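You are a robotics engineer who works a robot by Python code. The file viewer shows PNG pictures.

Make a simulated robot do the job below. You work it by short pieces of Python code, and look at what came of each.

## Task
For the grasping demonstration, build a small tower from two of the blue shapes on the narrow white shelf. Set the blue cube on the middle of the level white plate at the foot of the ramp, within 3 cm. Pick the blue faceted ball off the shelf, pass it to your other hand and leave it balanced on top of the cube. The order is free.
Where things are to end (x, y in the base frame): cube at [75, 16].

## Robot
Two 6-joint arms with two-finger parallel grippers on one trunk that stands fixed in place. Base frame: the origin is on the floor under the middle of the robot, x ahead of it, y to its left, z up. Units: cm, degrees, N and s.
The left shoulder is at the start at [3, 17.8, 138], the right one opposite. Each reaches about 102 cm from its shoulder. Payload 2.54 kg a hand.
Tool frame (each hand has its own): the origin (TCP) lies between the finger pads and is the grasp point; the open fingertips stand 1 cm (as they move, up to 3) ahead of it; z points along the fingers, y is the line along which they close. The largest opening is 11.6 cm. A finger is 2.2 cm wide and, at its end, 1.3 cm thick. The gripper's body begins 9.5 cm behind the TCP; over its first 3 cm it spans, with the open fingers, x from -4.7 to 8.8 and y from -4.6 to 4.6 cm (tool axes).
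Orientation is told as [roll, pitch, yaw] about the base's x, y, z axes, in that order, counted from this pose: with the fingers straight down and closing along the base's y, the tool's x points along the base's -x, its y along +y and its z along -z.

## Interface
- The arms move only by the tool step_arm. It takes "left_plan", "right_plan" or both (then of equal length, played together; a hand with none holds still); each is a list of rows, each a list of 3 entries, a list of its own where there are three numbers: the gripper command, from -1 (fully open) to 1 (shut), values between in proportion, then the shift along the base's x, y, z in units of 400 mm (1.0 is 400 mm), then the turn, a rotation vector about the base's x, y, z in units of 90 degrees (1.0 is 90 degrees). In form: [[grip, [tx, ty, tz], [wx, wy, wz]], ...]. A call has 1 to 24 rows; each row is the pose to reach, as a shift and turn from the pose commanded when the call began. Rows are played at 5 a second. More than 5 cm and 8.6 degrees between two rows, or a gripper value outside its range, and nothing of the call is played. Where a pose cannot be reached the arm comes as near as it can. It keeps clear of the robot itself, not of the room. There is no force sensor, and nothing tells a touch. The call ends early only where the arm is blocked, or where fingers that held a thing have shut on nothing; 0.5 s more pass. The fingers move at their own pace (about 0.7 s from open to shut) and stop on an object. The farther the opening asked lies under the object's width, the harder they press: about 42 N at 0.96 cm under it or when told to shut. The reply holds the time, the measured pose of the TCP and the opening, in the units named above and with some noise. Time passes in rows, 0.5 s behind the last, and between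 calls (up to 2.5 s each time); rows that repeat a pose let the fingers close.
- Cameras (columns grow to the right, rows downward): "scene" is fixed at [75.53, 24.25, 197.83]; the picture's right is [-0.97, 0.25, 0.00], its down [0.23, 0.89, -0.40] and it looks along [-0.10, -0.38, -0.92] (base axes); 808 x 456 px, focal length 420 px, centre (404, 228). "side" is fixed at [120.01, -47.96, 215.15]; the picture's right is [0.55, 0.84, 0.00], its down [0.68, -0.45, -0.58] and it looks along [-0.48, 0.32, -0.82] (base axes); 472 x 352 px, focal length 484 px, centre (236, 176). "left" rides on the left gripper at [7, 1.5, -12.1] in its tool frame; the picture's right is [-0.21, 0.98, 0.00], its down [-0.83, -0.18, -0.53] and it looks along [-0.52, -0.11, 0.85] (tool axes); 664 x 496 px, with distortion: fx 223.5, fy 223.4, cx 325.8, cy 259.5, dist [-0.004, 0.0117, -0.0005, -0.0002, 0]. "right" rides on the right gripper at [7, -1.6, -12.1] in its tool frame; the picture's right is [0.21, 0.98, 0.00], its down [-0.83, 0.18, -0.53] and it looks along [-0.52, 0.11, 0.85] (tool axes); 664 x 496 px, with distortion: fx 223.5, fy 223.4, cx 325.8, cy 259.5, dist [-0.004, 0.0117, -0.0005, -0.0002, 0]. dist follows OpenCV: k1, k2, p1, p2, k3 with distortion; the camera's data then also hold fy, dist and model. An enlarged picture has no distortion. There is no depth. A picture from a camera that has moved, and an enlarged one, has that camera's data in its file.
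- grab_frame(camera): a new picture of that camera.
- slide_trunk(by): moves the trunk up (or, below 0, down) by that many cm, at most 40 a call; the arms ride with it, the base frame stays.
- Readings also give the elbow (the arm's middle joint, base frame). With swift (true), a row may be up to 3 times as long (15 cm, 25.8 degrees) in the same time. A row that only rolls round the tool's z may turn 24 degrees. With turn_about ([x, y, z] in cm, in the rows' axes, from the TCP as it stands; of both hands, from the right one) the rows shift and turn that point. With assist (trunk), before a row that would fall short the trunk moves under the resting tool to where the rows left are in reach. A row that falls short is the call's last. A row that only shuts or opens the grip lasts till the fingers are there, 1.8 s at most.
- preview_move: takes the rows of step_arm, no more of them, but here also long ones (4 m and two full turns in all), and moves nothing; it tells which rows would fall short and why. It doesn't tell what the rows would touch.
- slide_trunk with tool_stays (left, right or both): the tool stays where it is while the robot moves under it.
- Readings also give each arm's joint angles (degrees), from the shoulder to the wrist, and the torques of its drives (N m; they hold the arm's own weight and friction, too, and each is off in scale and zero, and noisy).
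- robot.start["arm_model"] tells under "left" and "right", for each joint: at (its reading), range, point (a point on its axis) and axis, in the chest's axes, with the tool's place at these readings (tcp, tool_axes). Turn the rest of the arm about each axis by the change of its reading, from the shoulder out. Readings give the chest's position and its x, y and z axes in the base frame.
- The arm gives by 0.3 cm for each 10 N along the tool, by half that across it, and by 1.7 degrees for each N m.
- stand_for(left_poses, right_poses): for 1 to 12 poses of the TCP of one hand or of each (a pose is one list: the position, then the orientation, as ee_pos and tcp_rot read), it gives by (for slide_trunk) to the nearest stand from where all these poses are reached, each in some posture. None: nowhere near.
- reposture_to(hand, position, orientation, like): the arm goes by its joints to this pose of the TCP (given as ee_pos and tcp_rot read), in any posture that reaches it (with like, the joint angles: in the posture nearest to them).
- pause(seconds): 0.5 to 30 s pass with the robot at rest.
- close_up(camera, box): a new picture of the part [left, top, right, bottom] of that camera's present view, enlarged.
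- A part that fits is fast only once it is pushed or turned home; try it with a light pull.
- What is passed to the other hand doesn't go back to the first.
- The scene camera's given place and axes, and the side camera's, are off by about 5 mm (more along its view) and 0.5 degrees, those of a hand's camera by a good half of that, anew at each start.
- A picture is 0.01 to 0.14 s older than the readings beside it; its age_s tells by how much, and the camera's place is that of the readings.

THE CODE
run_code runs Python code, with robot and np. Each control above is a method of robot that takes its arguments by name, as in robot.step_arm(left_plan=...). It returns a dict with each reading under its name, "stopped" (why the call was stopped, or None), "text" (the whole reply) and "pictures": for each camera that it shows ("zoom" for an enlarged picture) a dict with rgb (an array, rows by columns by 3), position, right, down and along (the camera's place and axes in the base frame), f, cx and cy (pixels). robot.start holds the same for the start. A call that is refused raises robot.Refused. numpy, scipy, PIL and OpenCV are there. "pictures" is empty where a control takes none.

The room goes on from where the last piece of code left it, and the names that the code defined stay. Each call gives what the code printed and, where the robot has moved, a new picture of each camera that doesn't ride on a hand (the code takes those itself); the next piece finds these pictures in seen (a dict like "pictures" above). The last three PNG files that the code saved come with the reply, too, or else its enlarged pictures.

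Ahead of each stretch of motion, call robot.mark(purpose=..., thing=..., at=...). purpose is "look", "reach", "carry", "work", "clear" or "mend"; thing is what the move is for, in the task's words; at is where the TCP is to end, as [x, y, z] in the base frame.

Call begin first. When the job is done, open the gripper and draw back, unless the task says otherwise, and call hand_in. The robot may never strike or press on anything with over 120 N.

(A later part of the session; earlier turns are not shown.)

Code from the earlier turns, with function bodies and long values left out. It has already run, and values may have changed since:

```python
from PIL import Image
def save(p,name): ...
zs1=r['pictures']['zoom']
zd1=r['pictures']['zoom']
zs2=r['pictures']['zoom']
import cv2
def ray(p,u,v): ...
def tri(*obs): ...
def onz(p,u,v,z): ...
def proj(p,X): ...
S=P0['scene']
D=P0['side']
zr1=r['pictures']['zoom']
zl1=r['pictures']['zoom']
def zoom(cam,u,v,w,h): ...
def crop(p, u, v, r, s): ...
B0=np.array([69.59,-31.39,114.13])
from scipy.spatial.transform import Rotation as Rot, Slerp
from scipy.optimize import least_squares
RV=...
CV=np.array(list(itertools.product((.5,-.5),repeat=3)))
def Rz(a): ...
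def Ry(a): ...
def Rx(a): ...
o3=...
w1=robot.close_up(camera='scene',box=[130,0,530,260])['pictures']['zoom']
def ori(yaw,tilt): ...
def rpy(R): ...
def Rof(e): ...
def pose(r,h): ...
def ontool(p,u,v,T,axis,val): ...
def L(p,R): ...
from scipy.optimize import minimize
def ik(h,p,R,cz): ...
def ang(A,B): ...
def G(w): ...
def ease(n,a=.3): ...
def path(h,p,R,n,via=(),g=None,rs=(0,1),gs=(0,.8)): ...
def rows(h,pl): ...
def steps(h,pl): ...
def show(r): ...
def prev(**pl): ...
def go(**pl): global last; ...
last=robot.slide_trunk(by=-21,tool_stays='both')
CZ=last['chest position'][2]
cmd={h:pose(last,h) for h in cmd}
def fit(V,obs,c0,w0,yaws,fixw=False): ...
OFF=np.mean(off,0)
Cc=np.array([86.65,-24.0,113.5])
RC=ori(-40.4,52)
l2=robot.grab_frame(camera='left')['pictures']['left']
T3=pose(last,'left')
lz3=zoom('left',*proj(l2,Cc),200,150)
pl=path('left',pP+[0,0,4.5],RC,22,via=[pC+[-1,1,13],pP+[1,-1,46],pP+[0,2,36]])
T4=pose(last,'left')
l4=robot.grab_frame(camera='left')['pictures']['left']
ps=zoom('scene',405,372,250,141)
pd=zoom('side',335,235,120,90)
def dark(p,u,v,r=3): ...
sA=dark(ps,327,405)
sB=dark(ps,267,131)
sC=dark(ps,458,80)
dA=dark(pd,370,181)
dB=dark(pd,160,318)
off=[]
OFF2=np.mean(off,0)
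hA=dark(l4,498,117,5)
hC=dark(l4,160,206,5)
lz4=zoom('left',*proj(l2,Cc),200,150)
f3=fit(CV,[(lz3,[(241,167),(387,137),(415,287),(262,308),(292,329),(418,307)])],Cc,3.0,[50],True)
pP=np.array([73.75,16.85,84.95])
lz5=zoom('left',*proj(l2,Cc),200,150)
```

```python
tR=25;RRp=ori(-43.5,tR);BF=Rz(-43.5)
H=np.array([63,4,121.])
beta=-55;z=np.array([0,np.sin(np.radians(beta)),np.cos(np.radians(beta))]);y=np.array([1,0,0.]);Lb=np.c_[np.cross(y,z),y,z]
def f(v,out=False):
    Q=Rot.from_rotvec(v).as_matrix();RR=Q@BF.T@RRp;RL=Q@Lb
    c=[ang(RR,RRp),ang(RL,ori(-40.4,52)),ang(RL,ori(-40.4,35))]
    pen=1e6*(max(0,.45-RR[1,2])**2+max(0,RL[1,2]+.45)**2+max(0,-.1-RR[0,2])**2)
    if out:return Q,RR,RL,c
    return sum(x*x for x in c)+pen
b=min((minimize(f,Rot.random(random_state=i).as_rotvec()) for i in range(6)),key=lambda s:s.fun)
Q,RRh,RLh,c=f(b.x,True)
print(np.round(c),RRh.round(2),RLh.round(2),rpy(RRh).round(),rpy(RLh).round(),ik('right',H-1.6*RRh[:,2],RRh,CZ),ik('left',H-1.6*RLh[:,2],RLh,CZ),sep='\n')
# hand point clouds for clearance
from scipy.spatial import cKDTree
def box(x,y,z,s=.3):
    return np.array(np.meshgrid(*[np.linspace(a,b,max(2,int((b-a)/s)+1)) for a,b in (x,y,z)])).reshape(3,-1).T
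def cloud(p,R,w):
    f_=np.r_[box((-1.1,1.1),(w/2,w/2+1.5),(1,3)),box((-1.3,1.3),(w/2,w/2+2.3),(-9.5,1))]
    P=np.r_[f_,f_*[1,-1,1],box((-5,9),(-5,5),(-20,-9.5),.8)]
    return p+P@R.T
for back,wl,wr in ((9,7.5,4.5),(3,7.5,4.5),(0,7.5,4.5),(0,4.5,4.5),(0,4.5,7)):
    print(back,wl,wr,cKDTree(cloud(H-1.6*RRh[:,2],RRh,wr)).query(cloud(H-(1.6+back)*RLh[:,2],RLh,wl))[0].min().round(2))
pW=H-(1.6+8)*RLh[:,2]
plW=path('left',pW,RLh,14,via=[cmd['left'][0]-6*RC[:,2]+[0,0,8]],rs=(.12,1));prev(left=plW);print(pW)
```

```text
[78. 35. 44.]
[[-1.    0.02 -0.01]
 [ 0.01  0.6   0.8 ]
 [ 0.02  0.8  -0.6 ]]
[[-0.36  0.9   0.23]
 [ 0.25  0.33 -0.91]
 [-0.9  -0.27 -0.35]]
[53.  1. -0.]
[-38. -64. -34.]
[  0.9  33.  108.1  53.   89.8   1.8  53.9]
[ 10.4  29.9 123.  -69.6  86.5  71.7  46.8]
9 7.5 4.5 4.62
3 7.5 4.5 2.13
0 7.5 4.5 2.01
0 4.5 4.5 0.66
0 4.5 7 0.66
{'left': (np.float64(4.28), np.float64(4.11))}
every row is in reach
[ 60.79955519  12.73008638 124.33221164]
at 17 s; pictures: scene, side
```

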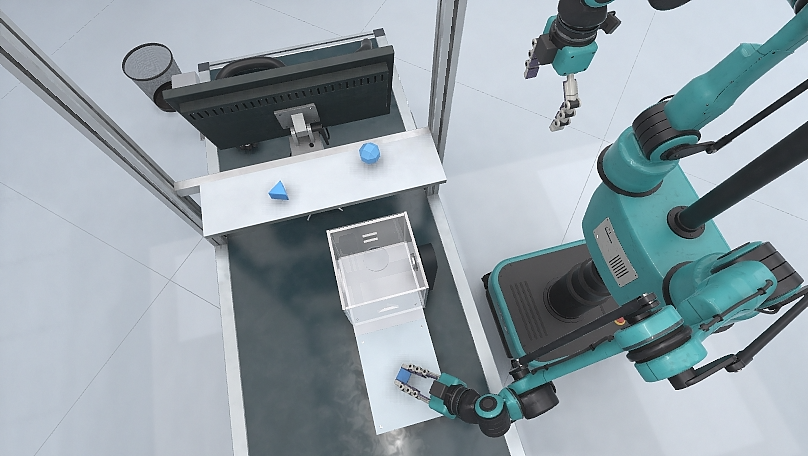

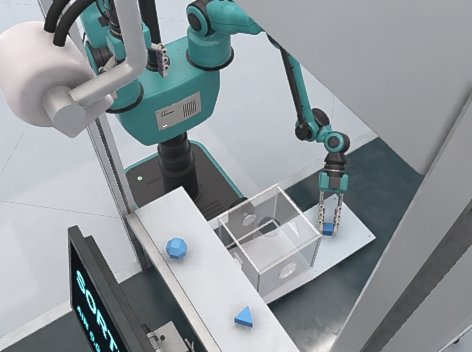

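```python
robot.mark(purpose='clear',thing='blue cube',at=[float(x) for x in pW])
go(left=[(G(5.5),*cmd['left'])]);T6=pose(last,'left')
lz6=zoom('left',*proj(l2,Cc),200,150);save(lz6,'a.png')
plW=path('left',pW,RLh,14,via=[cmd['left'][0]-6*RC[:,2]+[0,0,8]],rs=(.12,1),g=G(7.5))
go(left=plW);T7=pose(last,'left')
ps2=zoom('scene',405,372,250,141);save(ps2,'b.png')
ks=zoom('scene',403,376,134,76);kd=zoom('side',325,228,78,58);save(crop(kd,236,176,150,3),'c.png')
Bc=B0+OFF+[0.1,0,0];print(Bc)
pB=Bc-1.6*RRp[:,2];preB=pB-7*RRp[:,2]
pl=path('right',preB,RRp,12,via=[preB-10*RRp[:,2]+[-3,4,0]],g=G(7.5));prev(right=pl)
for g_,q,R in pl:
    c_=cloud(q,R,5.8*(1-g_));d=np.hypot(np.clip(abs(c_[:,0]-52.7)-2,0,None),np.clip(abs(c_[:,1]+37)-2,0,None))
    print(q.round(1),(q-24.5*R[:,2]).round(1),'post gap',d.min().round(1))
print('post',onz(w1,577,222,112),onz(w1,597,268,112),onz(w1,612,240,112), 'lip',onz(zs1,808,54,111.8),onz(zs1,0,233,111.8),onz(zd1,100,170,111.8),tri((w1,176,323),(zr1,223,482)))
```

```text
stopped None clock 17.9
left [73.56, 16.93, 85.04] [-0.2, -52.0, -40.3] 5.45 cmd [73.75 16.85 84.95] [ -0.  -51.8 -40.4] 
   q [11.8, 68.7, 0.0, 155.2, 45.4, 61.0, -64.6] tau [-0.27, -24.85, 0.02, -6.49, 1.19, -0.53, 0.03]
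right [37.5, -21.21, 134.9] [0.1, 0.1, 0.0] 11.59 cmd [ 37.51 -21.13 134.96] [ 0.1  0.1 -0. ] 
   q [5.6, -12.1, 0.0, 76.1, 0.0, 90.0, -5.6] tau [0.06, -10.44, -0.76, -15.71, -0.11, -0.04, -0.11]
stopped None clock 21.3
left [60.52, 12.94, 124.47] [-38.4, -64.0, -34.5] 7.57 cmd [ 60.8   12.73 124.33] [-38.3 -63.7 -34.5] 
   q [18.6, 26.8, 0.0, 118.7, 69.9, 94.2, -74.8] tau [-0.89, -19.35, -0.01, -10.36, 1.67, 0.12, 0.07]
right [37.52, -21.19, 134.9] [0.1, 0.1, 0.0] 11.59 cmd [ 37.51 -21.13 134.96] [ 0.1  0.1 -0. ] 
   q [5.6, -12.0, 0.0, 76.2, 0.0, 90.0, -5.5] tau [0.38, -11.33, -0.82, -16.03, -0.15, -0.05, -0.1]
[ 70.19580602 -31.59341333 114.27732845]
{'right': (np.float64(4.14), np.float64(5.94))}
every row is in reach
[ 38.1 -21.2 134.9] [ 38.  -21.1 159.4] post gap 11.7
[ 39.8 -21.2 134.6] [ 39.2 -21.  159.1] post gap 10.7
[ 42.6 -21.4 134. ] [ 41.2 -20.8 158.5] post gap 9.3
[ 46.4 -21.8 133.2] [ 43.9 -20.5 157.5] post gap 7.1
[ 50.4 -22.3 132.2] [ 46.9 -20.3 156.3] post gap 5.5
[ 54.3 -23.  130.9] [ 49.8 -20.1 154.8] post gap 5.1
[ 58.  -23.9 129.4] [ 52.6 -20.1 153. ] post gap 4.9
[ 61.5 -25.1 127.5] [ 55.3 -20.4 150.7] post gap 5.7
[ 64.5 -26.6 125.4] [ 57.7 -20.8 148.2] post gap 6.6
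[ 66.4 -27.9 123.6] [ 59.1 -21.4 146.1] post gap 7.0
[ 67.3 -28.8 122.5] [ 59.8 -21.8 144.7] post gap 7.1
[ 67.6 -29.1 122.1] [ 60.  -22.  144.3] post gap 7.1
post [ 53.44 -36.82 112.  ] [ 52.87 -28.71 112.  ] [ 49.52 -32.64 112.  ] lip [ 57.82 -34.92 111.8 ] [101.21 -34.6  111.8 ] [ 74.67 -35.18 111.8 ] (array([109.58, -34.68, 112.51]), [0.52, 0.52])
at 21 s; pictures: scene, side, a.png, b.png, c.png
```

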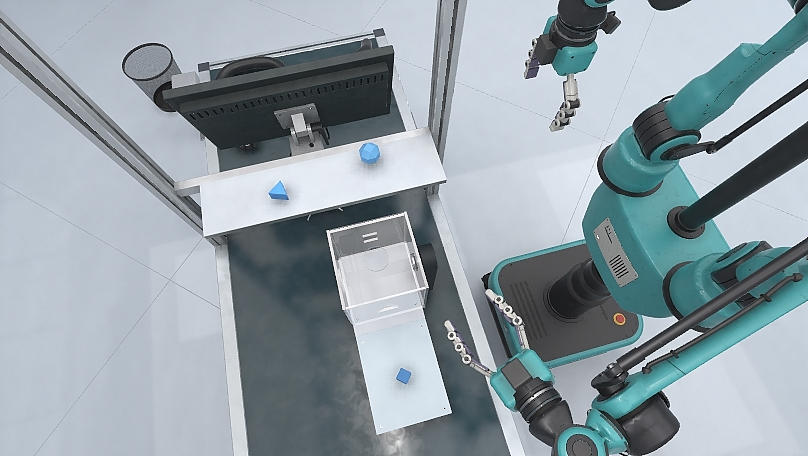

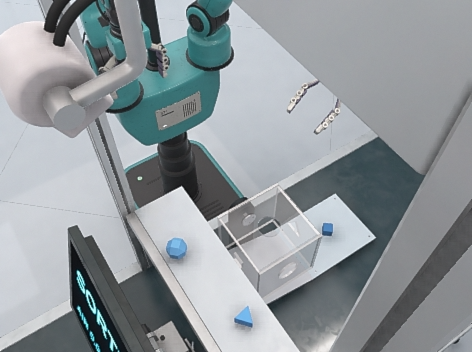

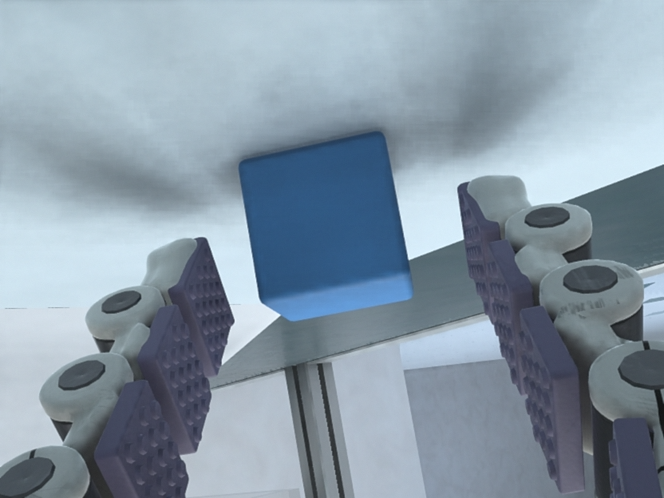

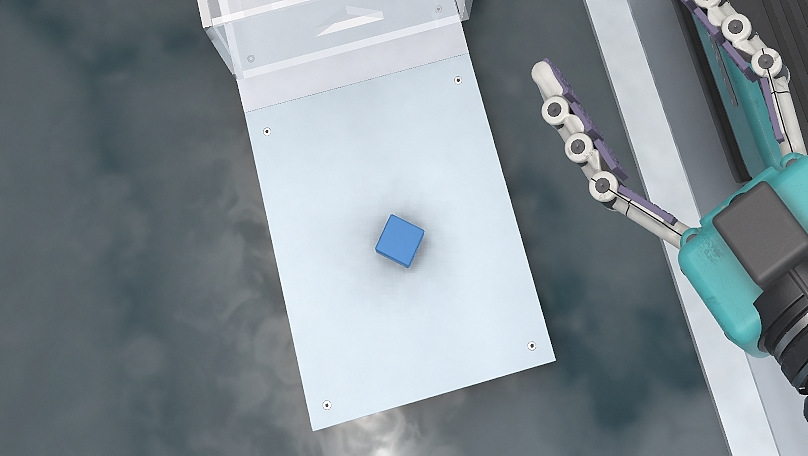

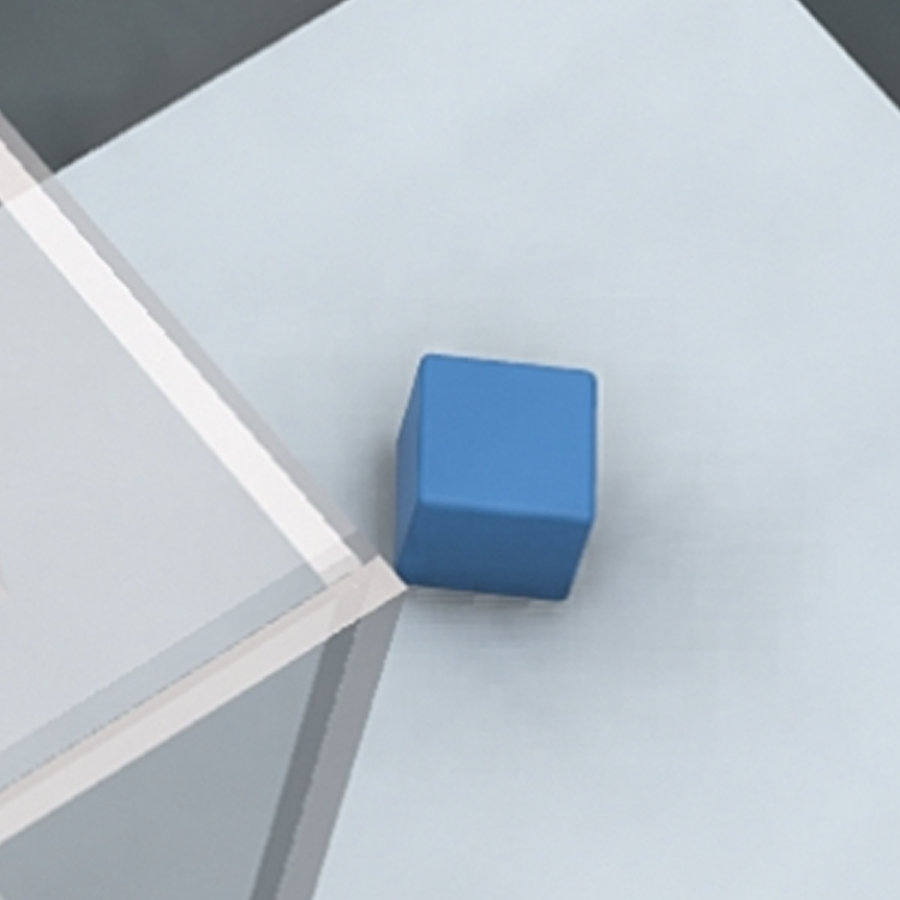

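```python
pz=zoom('scene',432,155,200,113);rz=zoom('right',262,215,160,120);dz_=zoom('side',135,235,120,90)
def draw(p,segs,name,s=1):
    im=cv2.resize(np.asarray(p['rgb']).astype(np.uint8),None,fx=s,fy=s,interpolation=cv2.INTER_CUBIC)
    for a,b in segs:
        cv2.line(im,tuple(int(round(v*s*16-8)) for v in proj(p,a)),tuple(int(round(v*s*16-8)) for v in proj(p,b)),(255,0,0),1,cv2.LINE_AA,4)
    Image.fromarray(im).save(name)
print(onz(w1,573,345,80),onz(w1,595,340,80),onz(D,142,270,80),onz(D,149,266,80))
save(pz,'a.png');save(rz,'b.png');draw(dz_,[],'c.png',2)
```

```text
[ 53.26 -33.79  80.  ] [ 49.13 -33.78  80.  ] [ 53.24 -37.96  80.  ] [ 53.23 -35.6   80.  ]
at 21 s; pictures: a.png, b.png, c.png
```

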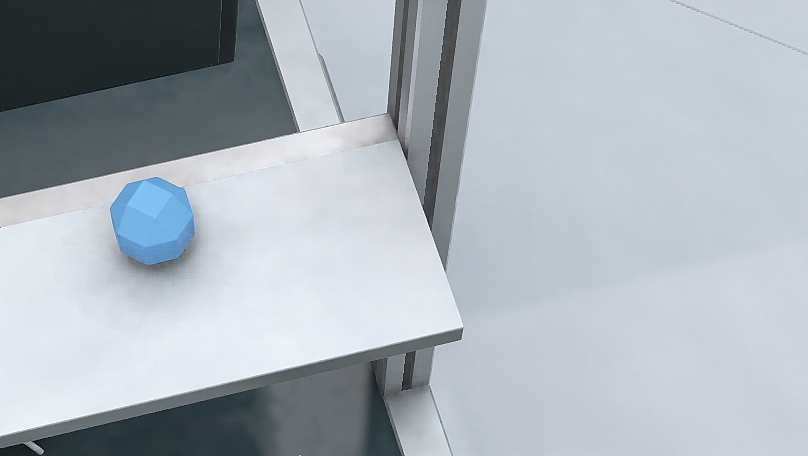

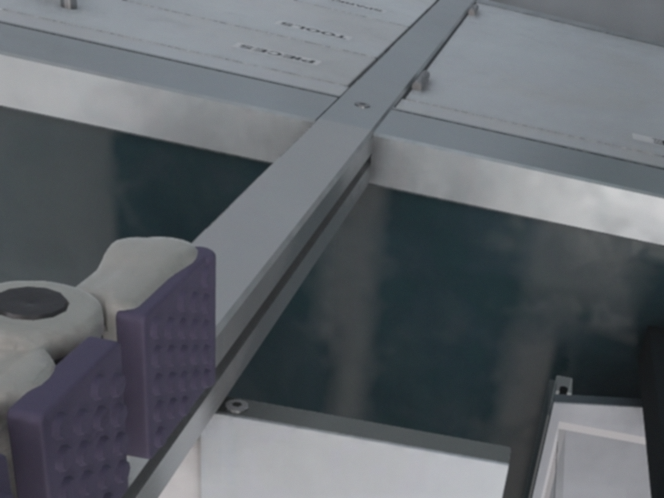

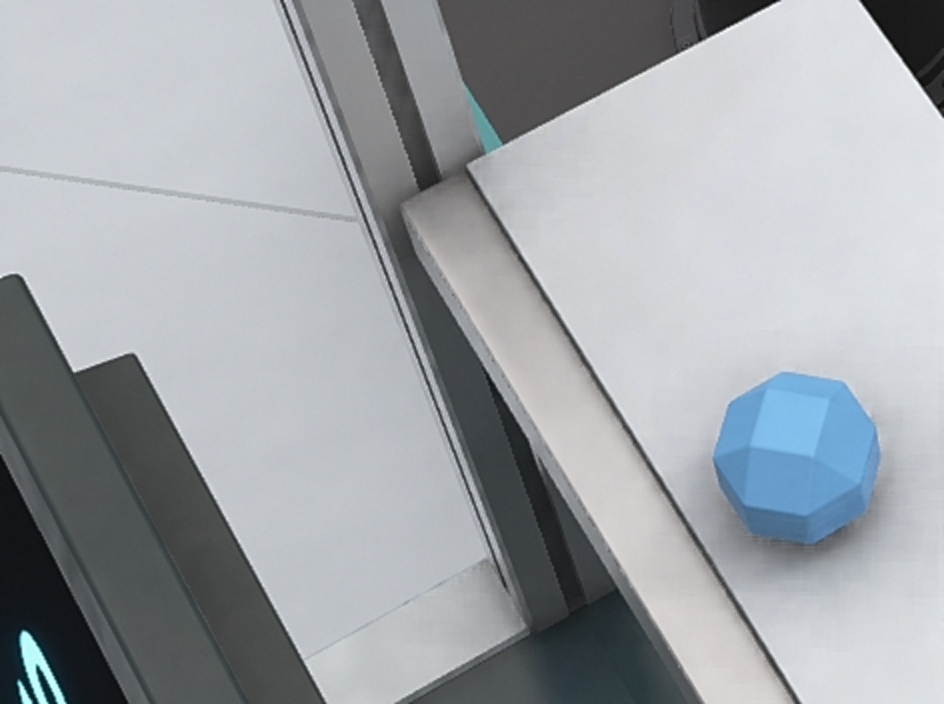

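```python
pl=path('right',preB,RRp,12,via=[preB-10*RRp[:,2]+[-3,7,0]],g=G(7.5),gs=(0,.5),rs=(0,.9));prev(right=pl)
robot.mark(purpose='reach',thing='blue faceted ball',at=[float(x) for x in pB])
go(right=pl);U1=pose(last,'right')
r1=robot.grab_frame(camera='right')['pictures']['right']
rz1=zoom('right',*(proj(r1,Bc)+[0,15]),200,150);save(rz1,'a.png')
az=zoom('scene',420,90,320,180);save(az,'b.png')
```

```text
{'right': (np.float64(4.22), np.float64(6.61))}
every row is in reach
stopped None clock 25.1
left [60.51, 12.91, 124.48] [-38.1, -63.9, -34.5] 7.57 cmd [ 60.8   12.73 124.33] [-38.3 -63.7 -34.5] 
   q [18.6, 26.5, 0.0, 118.7, 69.7, 94.1, -74.8] tau [-0.01, -18.69, -0.17, -10.32, 1.77, 0.26, 0.02]
right [67.27, -28.98, 121.89] [-0.1, -24.7, -43.5] 7.51 cmd [ 67.56 -29.09 122.07] [  0.  -25.  -43.5] 
   q [4.3, 23.8, 0.0, 98.8, -16.3, 70.9, 42.0] tau [0.28, -29.79, -0.73, -17.13, -0.42, -0.58, -0.17]
at 25 s; pictures: scene, side, a.png, b.png
```

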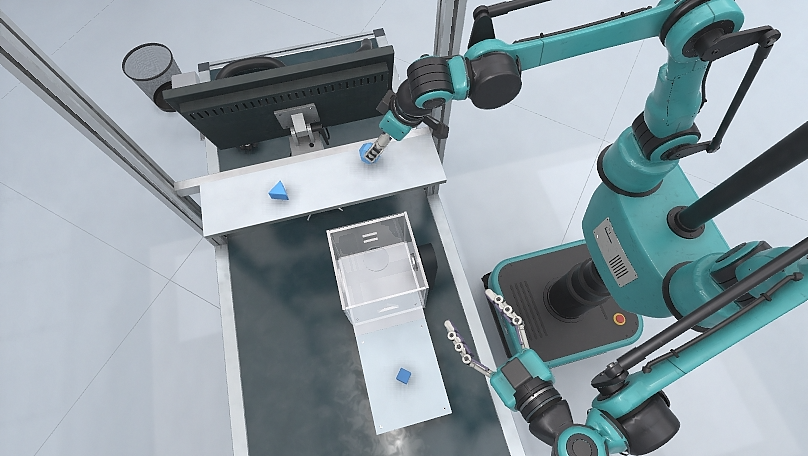

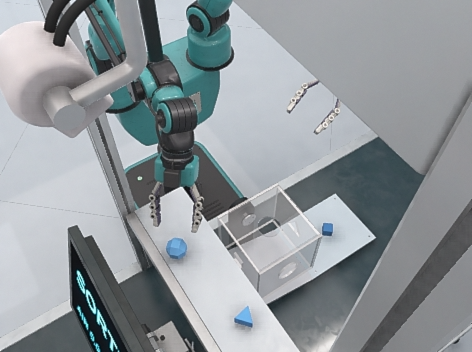

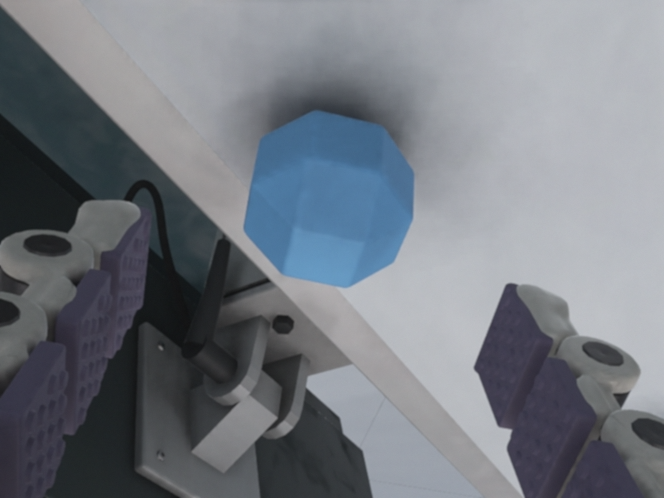

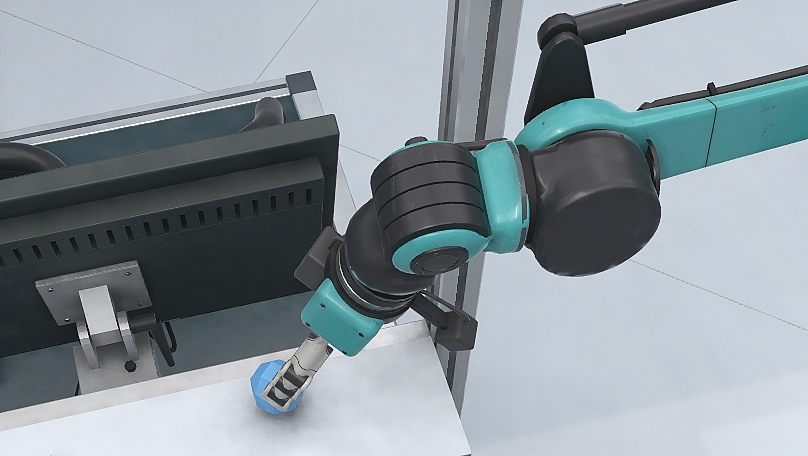

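```python
o4=(rz1,[(316,109),(383,124),(414,171),(413,221),(394,260),(348,288),(282,274),(243,233),(260,141),(296,229),(366,243),(380,174),(306,158)])
print(fit(RV,[o4],Bc,4.5,[46.5],True),fit(RV,[o4,o3],Bc,4.5,[46.5]))
print('tips',ontool(rz1,149,208,U1,1,-3.755),ontool(rz1,507,283,U1,1,3.755))
print('joints',ontool(rz1,47,245,U1,0,1.2),ontool(rz1,603,353,U1,0,1.2))
gd=zoom('side',177,225,100,75);draw(gd,[(U1[0]+U1[1]@[-1.2,-4.95,-.3]-OFF,U1[0]+U1[1]@[-1.2,4.95,-.3]-OFF),(U1[0]-OFF,U1[0]+U1[1]@[0,0,8.6]-OFF)],'a.png',2)
```

```text
(array([ 70.2 , -31.68, 114.34,  46.64,   4.5 ]), 0.043) (array([ 70.13, -31.64, 114.58,  47.2 ,   4.48]), 0.085)
tips [ 1.43 -3.76  0.85] [0.67 3.76 2.59]
joints [ 1.2  -5.02 -0.92] [ 1.2   4.58 -0.89]
at 25 s; pictures: a.png
```

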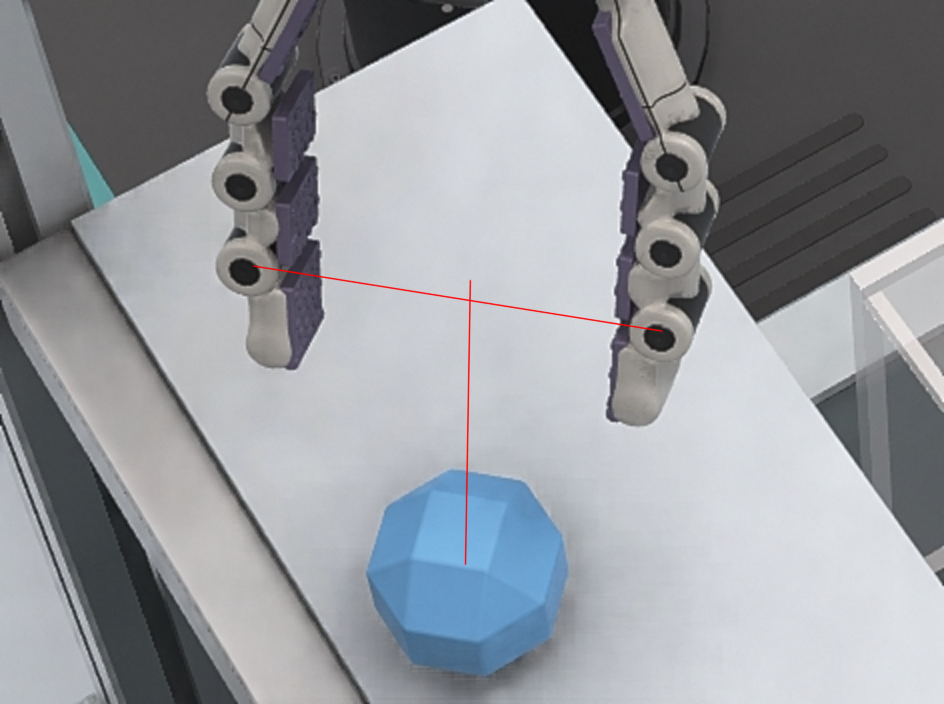

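```python
Bc=np.array([70.35,-31.42,114.1]);pB=Bc-1.65*RRp[:,2]+[.25,-.1,.05]
robot.mark(purpose='reach',thing='blue faceted ball',at=[float(x) for x in pB])
go(right=path('right',pB,RRp,5,g=G(6.5)));U2=pose(last,'right')
r2=robot.grab_frame(camera='right')['pictures']['right'];uvB=proj(r2,Bc)
rz2=zoom('right',*uvB,200,150);save(rz2,'a.png')
gd=zoom('side',177,238,100,75);draw(gd,[],'b.png',2)
```

```text
stopped None clock 26.5
left [60.53, 12.9, 124.48] [-38.2, -63.9, -34.6] 7.57 cmd [ 60.8   12.73 124.33] [-38.3 -63.7 -34.5] 
   q [18.6, 26.4, 0.0, 118.7, 69.7, 94.0, -74.8] tau [-0.15, -18.74, -0.13, -10.27, 1.78, 0.32, 0.06]
right [69.79, -31.06, 115.69] [-0.2, -24.8, -43.5] 6.64 cmd [ 70.09 -31.04 115.65] [  0.  -25.  -43.5] 
   q [6.0, 30.7, 0.0, 106.7, -15.7, 70.4, 40.2] tau [0.37, -31.17, -0.61, -16.22, -0.37, -0.6, -0.17]
at 26 s; pictures: scene, side, a.png, b.png
```

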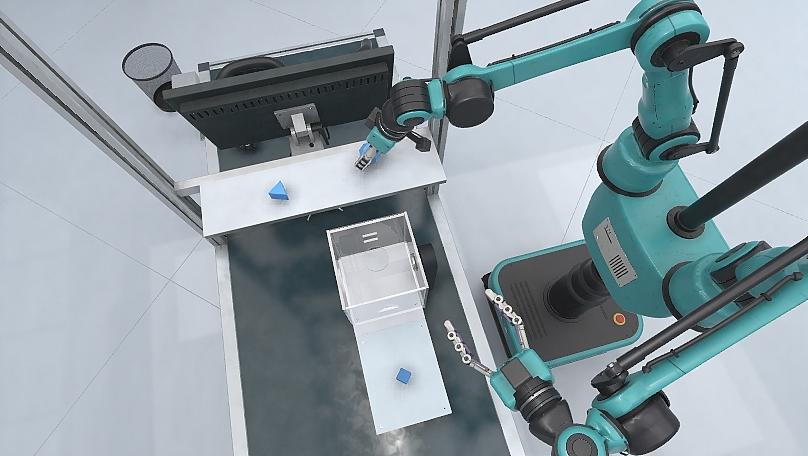

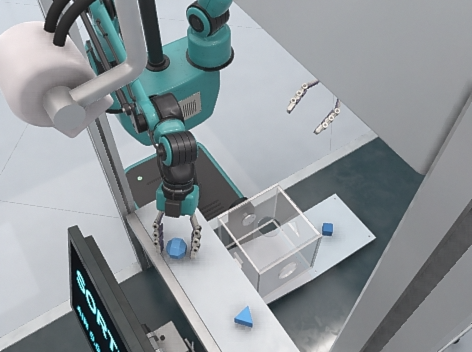

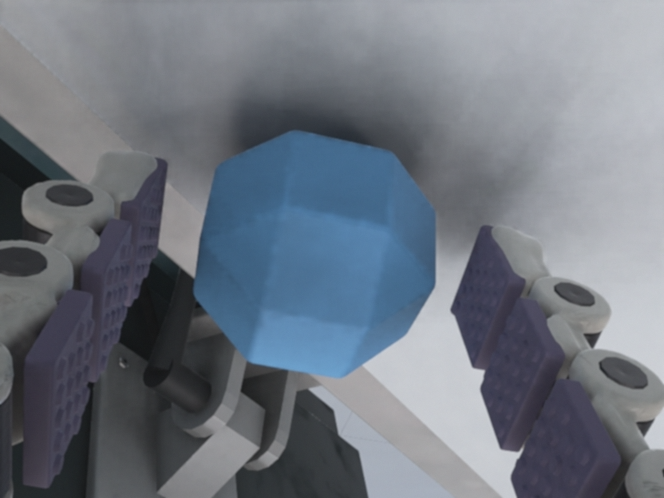

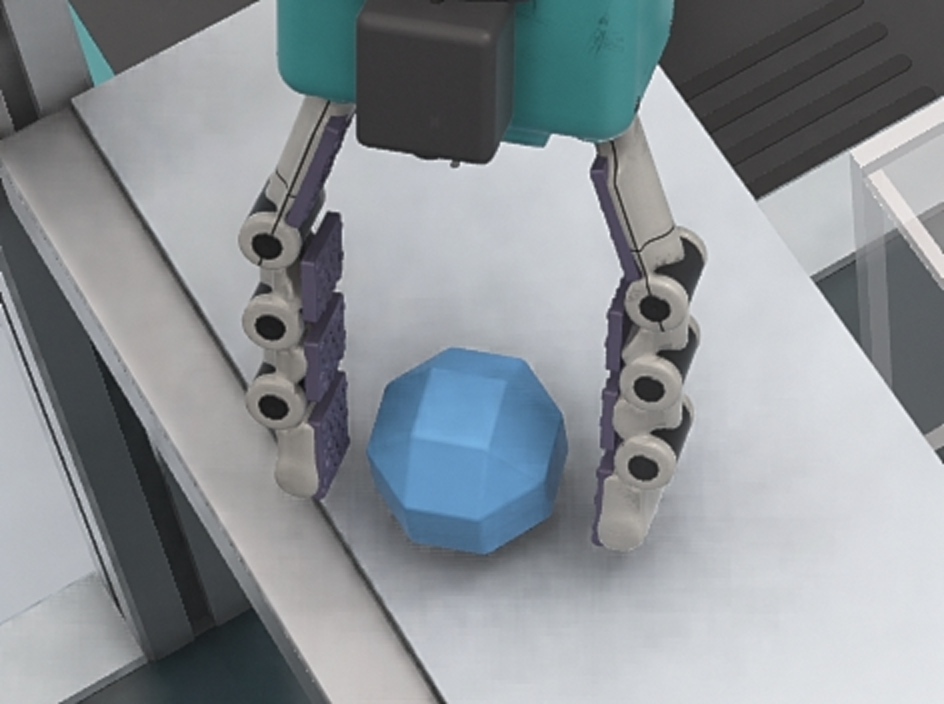

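```python
go(right=[(G(3.5),*cmd['right'])]);U3=pose(last,'right')
rz3=zoom('right',*uvB,200,150);save(rz3,'a.png')
pH=H-1.65*RRh[:,2]
plH=path('right',pH,RRh,16,via=[pB+[-2,3,11]],rs=(.08,1));prev(right=plH)
for g_,q,R in plH:
    c_=cloud(q,R,4.5);d=np.hypot(np.clip(abs(c_[:,0]-51.8)-2,0,None),np.clip(abs(c_[:,1]+36)-2,0,None))
    print(q.round(1),(q-24.5*R[:,2]).round(1),'post gap',d.min().round(1),'low',c_[:,2].min().round(1),'left gap',cKDTree(cloud(*cmd['left'],7.5)).query(c_)[0].min().round(1))
```

```text
stopped None clock 27.3
left [60.52, 12.9, 124.48] [-38.3, -64.0, -34.6] 7.57 cmd [ 60.8   12.73 124.33] [-38.3 -63.7 -34.5] 
   q [18.6, 26.5, 0.0, 118.7, 69.7, 94.1, -74.8] tau [-0.14, -18.43, 0.06, -10.25, 1.73, 0.21, 0.04]
right [69.89, -31.04, 115.49] [0.2, -25.2, -43.6] 4.48 cmd [ 70.09 -31.04 115.65] [  0.  -25.  -43.5] 
   q [5.9, 30.5, 0.0, 107.1, -15.9, 70.0, 40.4] tau [0.74, -31.64, -0.67, -17.08, -0.35, -0.61, -0.16]
{'right': (np.float64(3.35), np.float64(7.58))}
every row is in reach
[ 70.  -30.9 116. ] [ 62.5 -23.8 138.2] post gap 8.4 low 112.8 left gap 24.7
[ 69.8 -30.6 116.9] [ 62.3 -23.4 139.1] post gap 8.5 low 113.8 left gap 24.5
[ 69.5 -29.7 118.4] [ 61.9 -22.7 140.6] post gap 8.8 low 115.2 left gap 24.1
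[ 68.9 -28.  120. ] [ 61.1 -23.1 142.8] post gap 8.3 low 116.6 left gap 24.5
[ 68.3 -25.3 121.5] [ 60.3 -23.2 144.6] post gap 8.1 low 117.9 left gap 23.7
[ 67.6 -22.2 122.5] [ 59.7 -23.1 145.7] post gap 8.3 low 118.6 left gap 22.1
[ 66.9 -19.  123.1] [ 59.3 -22.9 146. ] post gap 8.9 low 118.9 left gap 20.7
[ 66.2 -15.7 123.3] [ 59.3 -22.6 145.8] post gap 9.8 low 119.0 left gap 19.4
[ 65.6 -12.4 123.4] [ 59.5 -22.1 145. ] post gap 10.8 low 118.9 left gap 17.9
[ 65.   -9.1 123.3] [ 59.9 -21.4 143.8] post gap 12.1 low 118.7 left gap 14.6
[ 64.5  -5.8 123. ] [ 60.6 -20.5 142.3] post gap 13.6 low 118.3 left gap 11.4
[ 63.9  -2.8 122.7] [ 61.4 -19.4 140.5] post gap 15.0 low 118.0 left gap 8.4
[ 63.5  -0.4 122.4] [ 62.2 -18.4 138.9] post gap 16.2 low 117.6 left gap 6.3
[ 63.2   1.3 122.2] [ 62.7 -17.6 137.7] post gap 17.1 low 117.4 left gap 5.0
[ 63.1   2.3 122. ] [ 63.1 -17.1 137. ] post gap 17.6 low 117.2 left gap 4.1
[ 63.    2.7 122. ] [ 63.2 -16.9 136.7] post gap 17.8 low 117.2 left gap 3.8
at 27 s; pictures: scene, side, a.png
```

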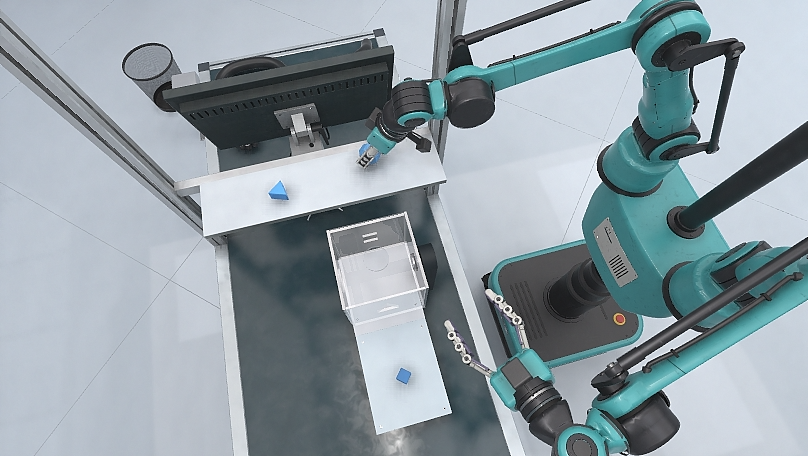

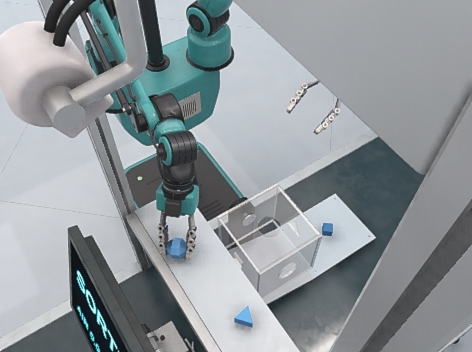

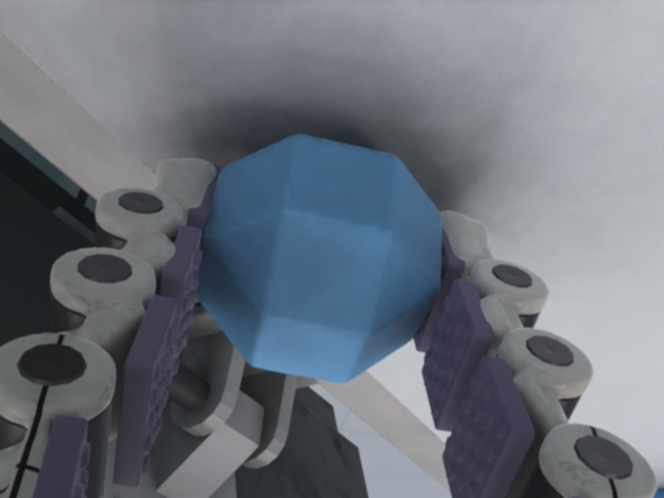

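```python
robot.mark(purpose='carry',thing='blue faceted ball',at=[float(x) for x in pH])
go(right=plH);U4=pose(last,'right');T8=pose(last,'left')
rz4=zoom('right',*uvB,200,150);save(rz4,'a.png')
l8=robot.grab_frame(camera='left')['pictures']['left']
lz8=zoom('left',*proj(l8,H),180,135);save(lz8,'b.png')
hs=zoom('scene',*proj(S,H+[0,3,0]),200,113);save(hs,'c.png')
```

```text
stopped None clock 30.9
left [60.52, 12.95, 124.47] [-38.3, -63.9, -34.5] 7.57 cmd [ 60.8   12.73 124.33] [-38.3 -63.7 -34.5] 
   q [18.6, 26.4, 0.0, 118.7, 69.7, 94.0, -74.8] tau [-0.58, -18.21, -0.16, -10.41, 1.71, 0.23, 0.03]
right [62.99, 2.72, 121.83] [52.6, 1.2, -0.4] 4.48 cmd [ 63.01   2.68 121.99] [53.   1.3 -0.3] 
   q [-0.9, 32.1, 0.0, 108.0, 52.8, 89.6, 1.7] tau [-0.29, -31.33, -1.08, -15.98, 1.11, 0.03, -0.11]
at 31 s; pictures: scene, side, a.png, b.png, c.png
```

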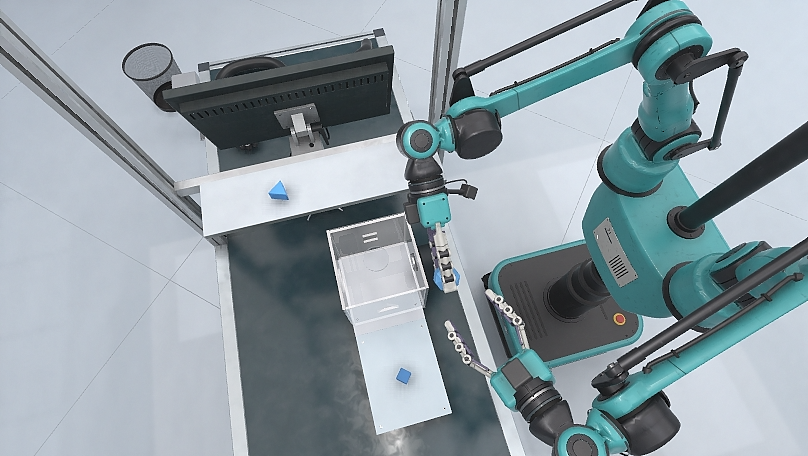

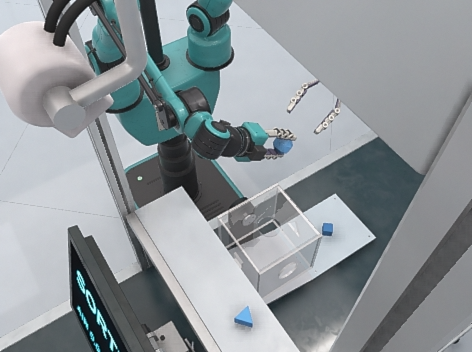

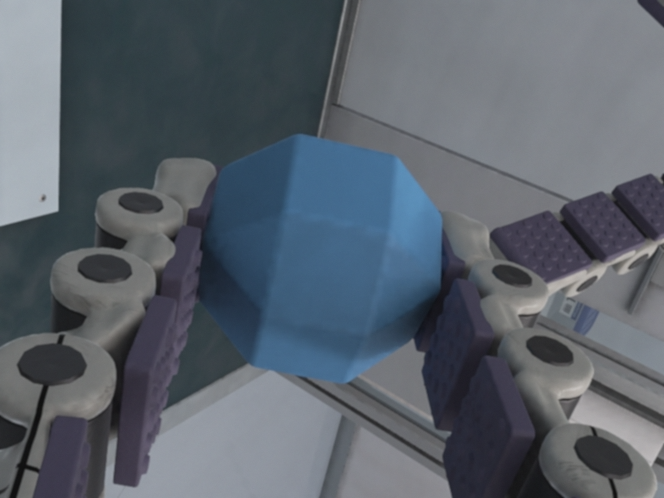

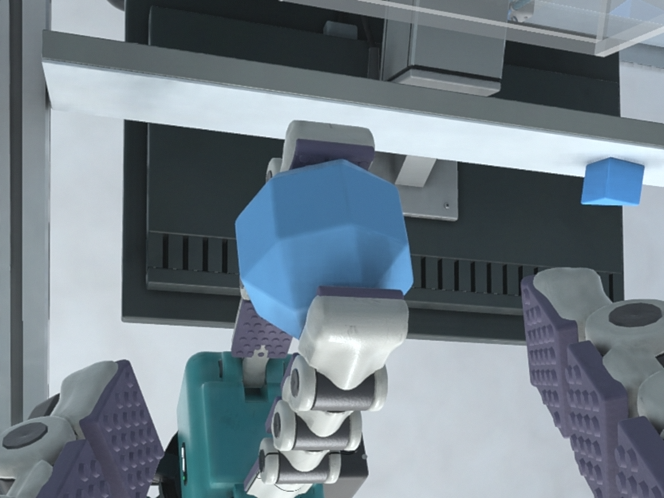

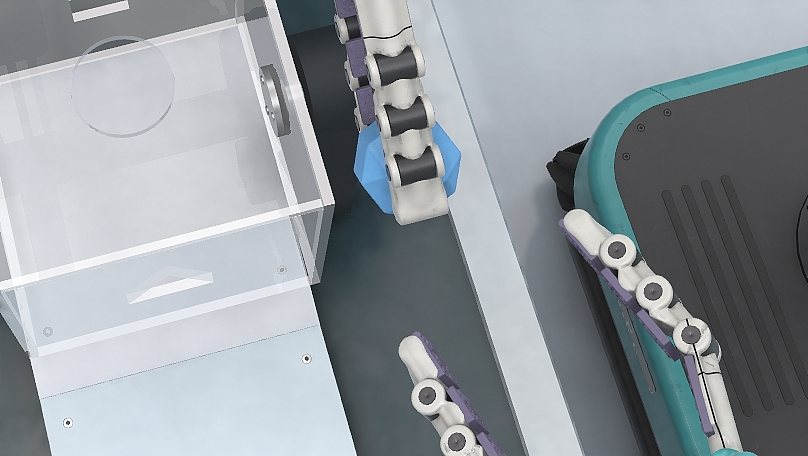

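```python
def fit6(V,obs,c0,Q0,w,prior=.0):
    def res(x):
        X=x[:3]+(V*w)@(Rot.from_rotvec(x[3:]).as_matrix()@Q0).T;out=list(prior*x[3:])
        for p,pts in obs:
            uv=proj(p,X);dd=np.linalg.norm(np.array(c0)-p['position'])/p['f']
            for q in pts:
                e=uv-np.array(q);out+=list(e[np.argmin((e**2).sum(1))]*dd)
        return np.array(out)
    s=least_squares(res,[*c0,0,0,0],loss='soft_l1',f_scale=.05)
    return s.x[:3].round(2),Rot.from_rotvec(s.x[3:]).as_matrix()@Q0,np.degrees(s.x[3:]).round(1),round(float(np.sqrt(np.mean(s.fun**2))),3)
Qn=U4[1]@U3[1].T@Rz(-43.5);Hn=U4[0]+U4[1]@U3[1].T@(Bc-U3[0]);print(Hn,U3[1].T@(Bc-U3[0]))
fL=fit6(RV,[(lz8,[(339,158),(270,177),(235,223),(241,283),(398,189),(413,283),(283,238),(352,221),(294,338)])],Hn,Qn,4.48)
fR=fit6(RV,[(rz4,[(300,133),(394,155),(441,212),(218,170),(250,365),(342,383),(286,208),(390,229),(372,339),(264,316),(414,337)])],Hn,Qn,4.48)
print('L',fL[0],fL[2:],T8[1].T@(fL[0]-T8[0]));print('R',fR[0],fR[2:],U4[1].T@(fR[0]-U4[0]),fR[0]+U4[1]@[.18,.23,.2])
print('L joints',ontool(lz8,25,436,T8,0,1.2),ontool(lz8,635,314,T8,0,1.2),'R joints',ontool(rz4,140,202,U4,0,1.2),ontool(rz4,512,275,U4,0,1.2))
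print('in left tool',T8[1].T@(Hn-T8[0]), 'cube in tool',T3[1].T@(f3[0][:3]-T3[0]))
print('orientation diff',ang(Qn@Lb,T8[1]),ang(Qn@Lb,RLh))
```

```text
[ 62.92663611   3.94336925 120.94261468] [0.05330324 0.03676462 1.51126011]
L [ 62.71   4.24 121.2 ] (array([-0.7, -0.2, -5.5]), 0.095) [-0.0278632  -0.01780164  9.55782437]
R [ 62.65   3.46 121.2 ] (array([ 0.3, -0.4, -0.7]), 0.039) [ 0.33188842 -0.05810834  0.97292009] [ 62.47341081   3.75981949 121.2649964 ]
L joints [ 1.2  -4.78 -0.23] [ 1.2   5.21 -0.16] R joints [ 1.2  -3.51  0.03] [1.2  3.5  0.02]
in left tool [0.05081544 0.149708   9.96638086] cube in tool [0.36055622 0.06759116 2.78667017]
orientation diff 0.5444439587446773 0.6038713890908761
at 31 s; pictures: none, as the robot has not moved
```

```python
Hx,e=tri((lz8,*proj(lz8,fL[0])),(rz4,*proj(rz4,fR[0])));print(Hx,e,T8[1].T@(Hx-T8[0]),U4[1].T@(Hx-U4[0]))
Ht=(Hx+Hn)/2
RLg=Qn@Lb
pG=Ht-1.75*RLg[:,2]+(cmd['left'][0]-T8[0])*[1,.7,.3]
plG=path('left',pG,RLg,6,g=G(6.5));prev(left=plG);print(Ht,pG)
```

```text
[ 62.82   3.68 121.13] [0.07, 0.07] [-0.14442666 -0.0850067  10.11683818] [0.16199942 0.02343776 1.18899405]
{'left': (np.float64(1.95), np.float64(0.14))}
every row is in reach
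[ 62.87331805   3.81168462 121.03630734] [ 62.74665183   5.25400719 121.58609813]
at 31 s; pictures: scene, side
```

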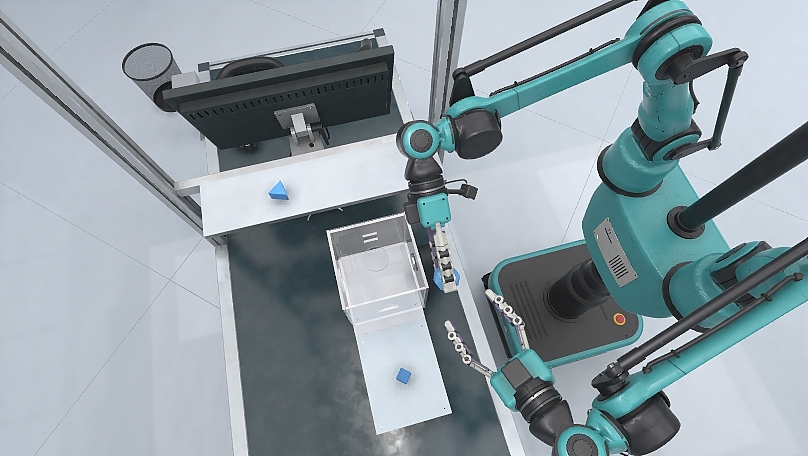

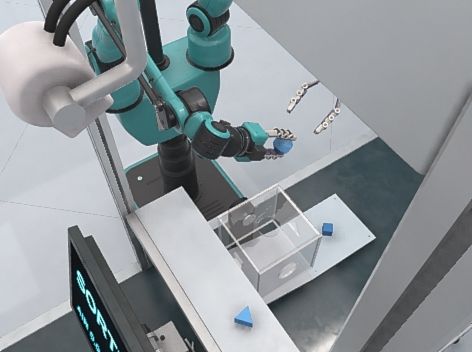

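```python
pG=Ht-1.5*RLg[:,2]+(cmd['left'][0]-T8[0])*[1,.7,.3]
robot.mark(purpose='reach',thing='blue faceted ball',at=[float(x) for x in pG])
go(left=path('left',pG,RLg,6,g=G(6.5)));T9=pose(last,'left');U5=pose(last,'right')
l9=robot.grab_frame(camera='left')['pictures']['left'];uvL=proj(l9,Ht)
lz9=zoom('left',*uvL,200,150);save(lz9,'a.png')
hs=zoom('scene',*proj(S,H+[0,1,0]),134,76);save(hs,'b.png')
print(T9[1].T@(Ht-T9[0]))
```

```text
stopped None clock 32.7
left [62.66, 5.05, 121.68] [-39.5, -64.2, -33.4] 6.55 cmd [ 62.8    5.03 121.5 ] [-39.4 -64.1 -33.3] 
   q [10.2, 29.0, 0.0, 123.4, 70.3, 86.1, -71.8] tau [-1.15, -19.76, -0.35, -10.22, 1.69, 0.04, 0.05]
right [62.97, 2.7, 121.84] [52.8, 1.3, -0.4] 4.48 cmd [ 63.01   2.68 121.99] [53.   1.3 -0.3] 
   q [-0.9, 32.1, 0.0, 108.0, 52.7, 89.7, 1.7] tau [0.36, -31.42, -0.6, -15.66, 1.03, -0.07, -0.13]
[ 0.20533565 -0.03653915  1.39634235]
at 33 s; pictures: scene, side, a.png, b.png
```

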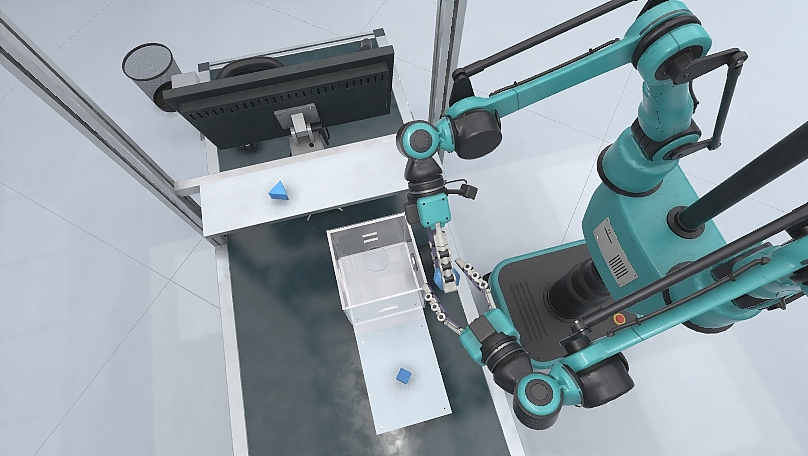

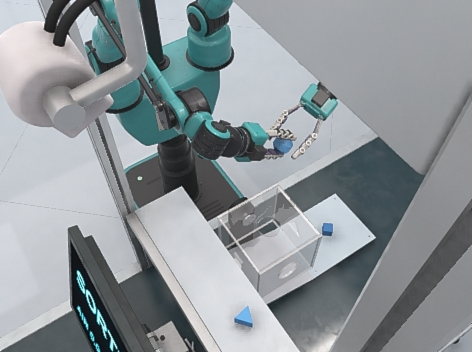

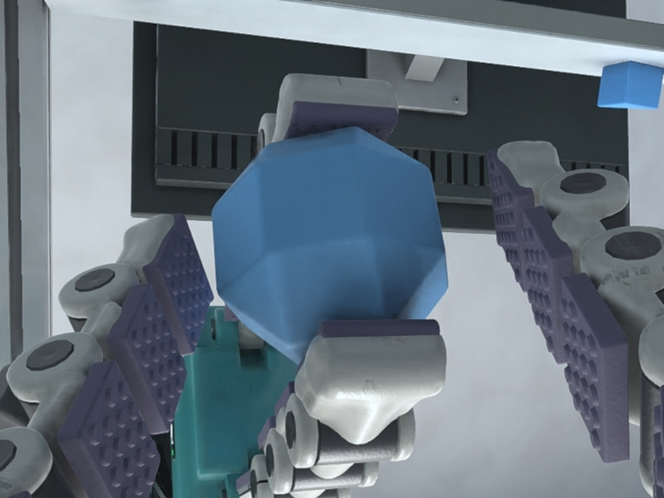

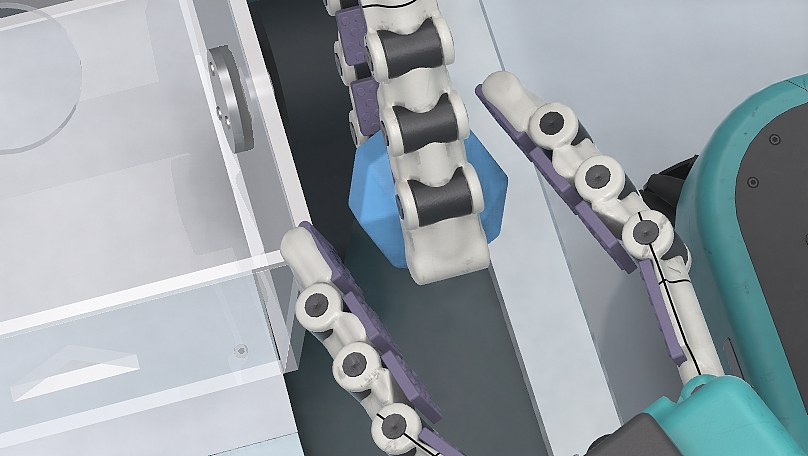

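```python
go(left=[(G(3.5),*cmd['left'])]);T10=pose(last,'left');U6=pose(last,'right')
lz10=zoom('left',*uvL,200,150);save(lz10,'a.png')
hs=zoom('scene',*proj(S,H+[0,1,0]),134,76);save(hs,'b.png')
```

```text
stopped None clock 33.8
left [62.56, 5.21, 121.58] [-39.9, -64.1, -33.2] 4.48 cmd [ 62.8    5.03 121.5 ] [-39.4 -64.1 -33.3] 
   q [10.2, 29.1, 0.0, 123.3, 70.4, 86.4, -71.7] tau [0.41, -17.53, 0.1, -10.1, 1.59, -0.8, 0.12]
right [63.09, 2.67, 121.9] [52.6, 1.3, -0.5] 4.48 cmd [ 63.01   2.68 121.99] [53.   1.3 -0.3] 
   q [-1.0, 32.1, 0.0, 108.0, 52.7, 89.5, 1.8] tau [-0.14, -33.5, -0.82, -15.53, 1.37, 0.87, -0.14]
at 34 s; pictures: scene, side, a.png, b.png
```

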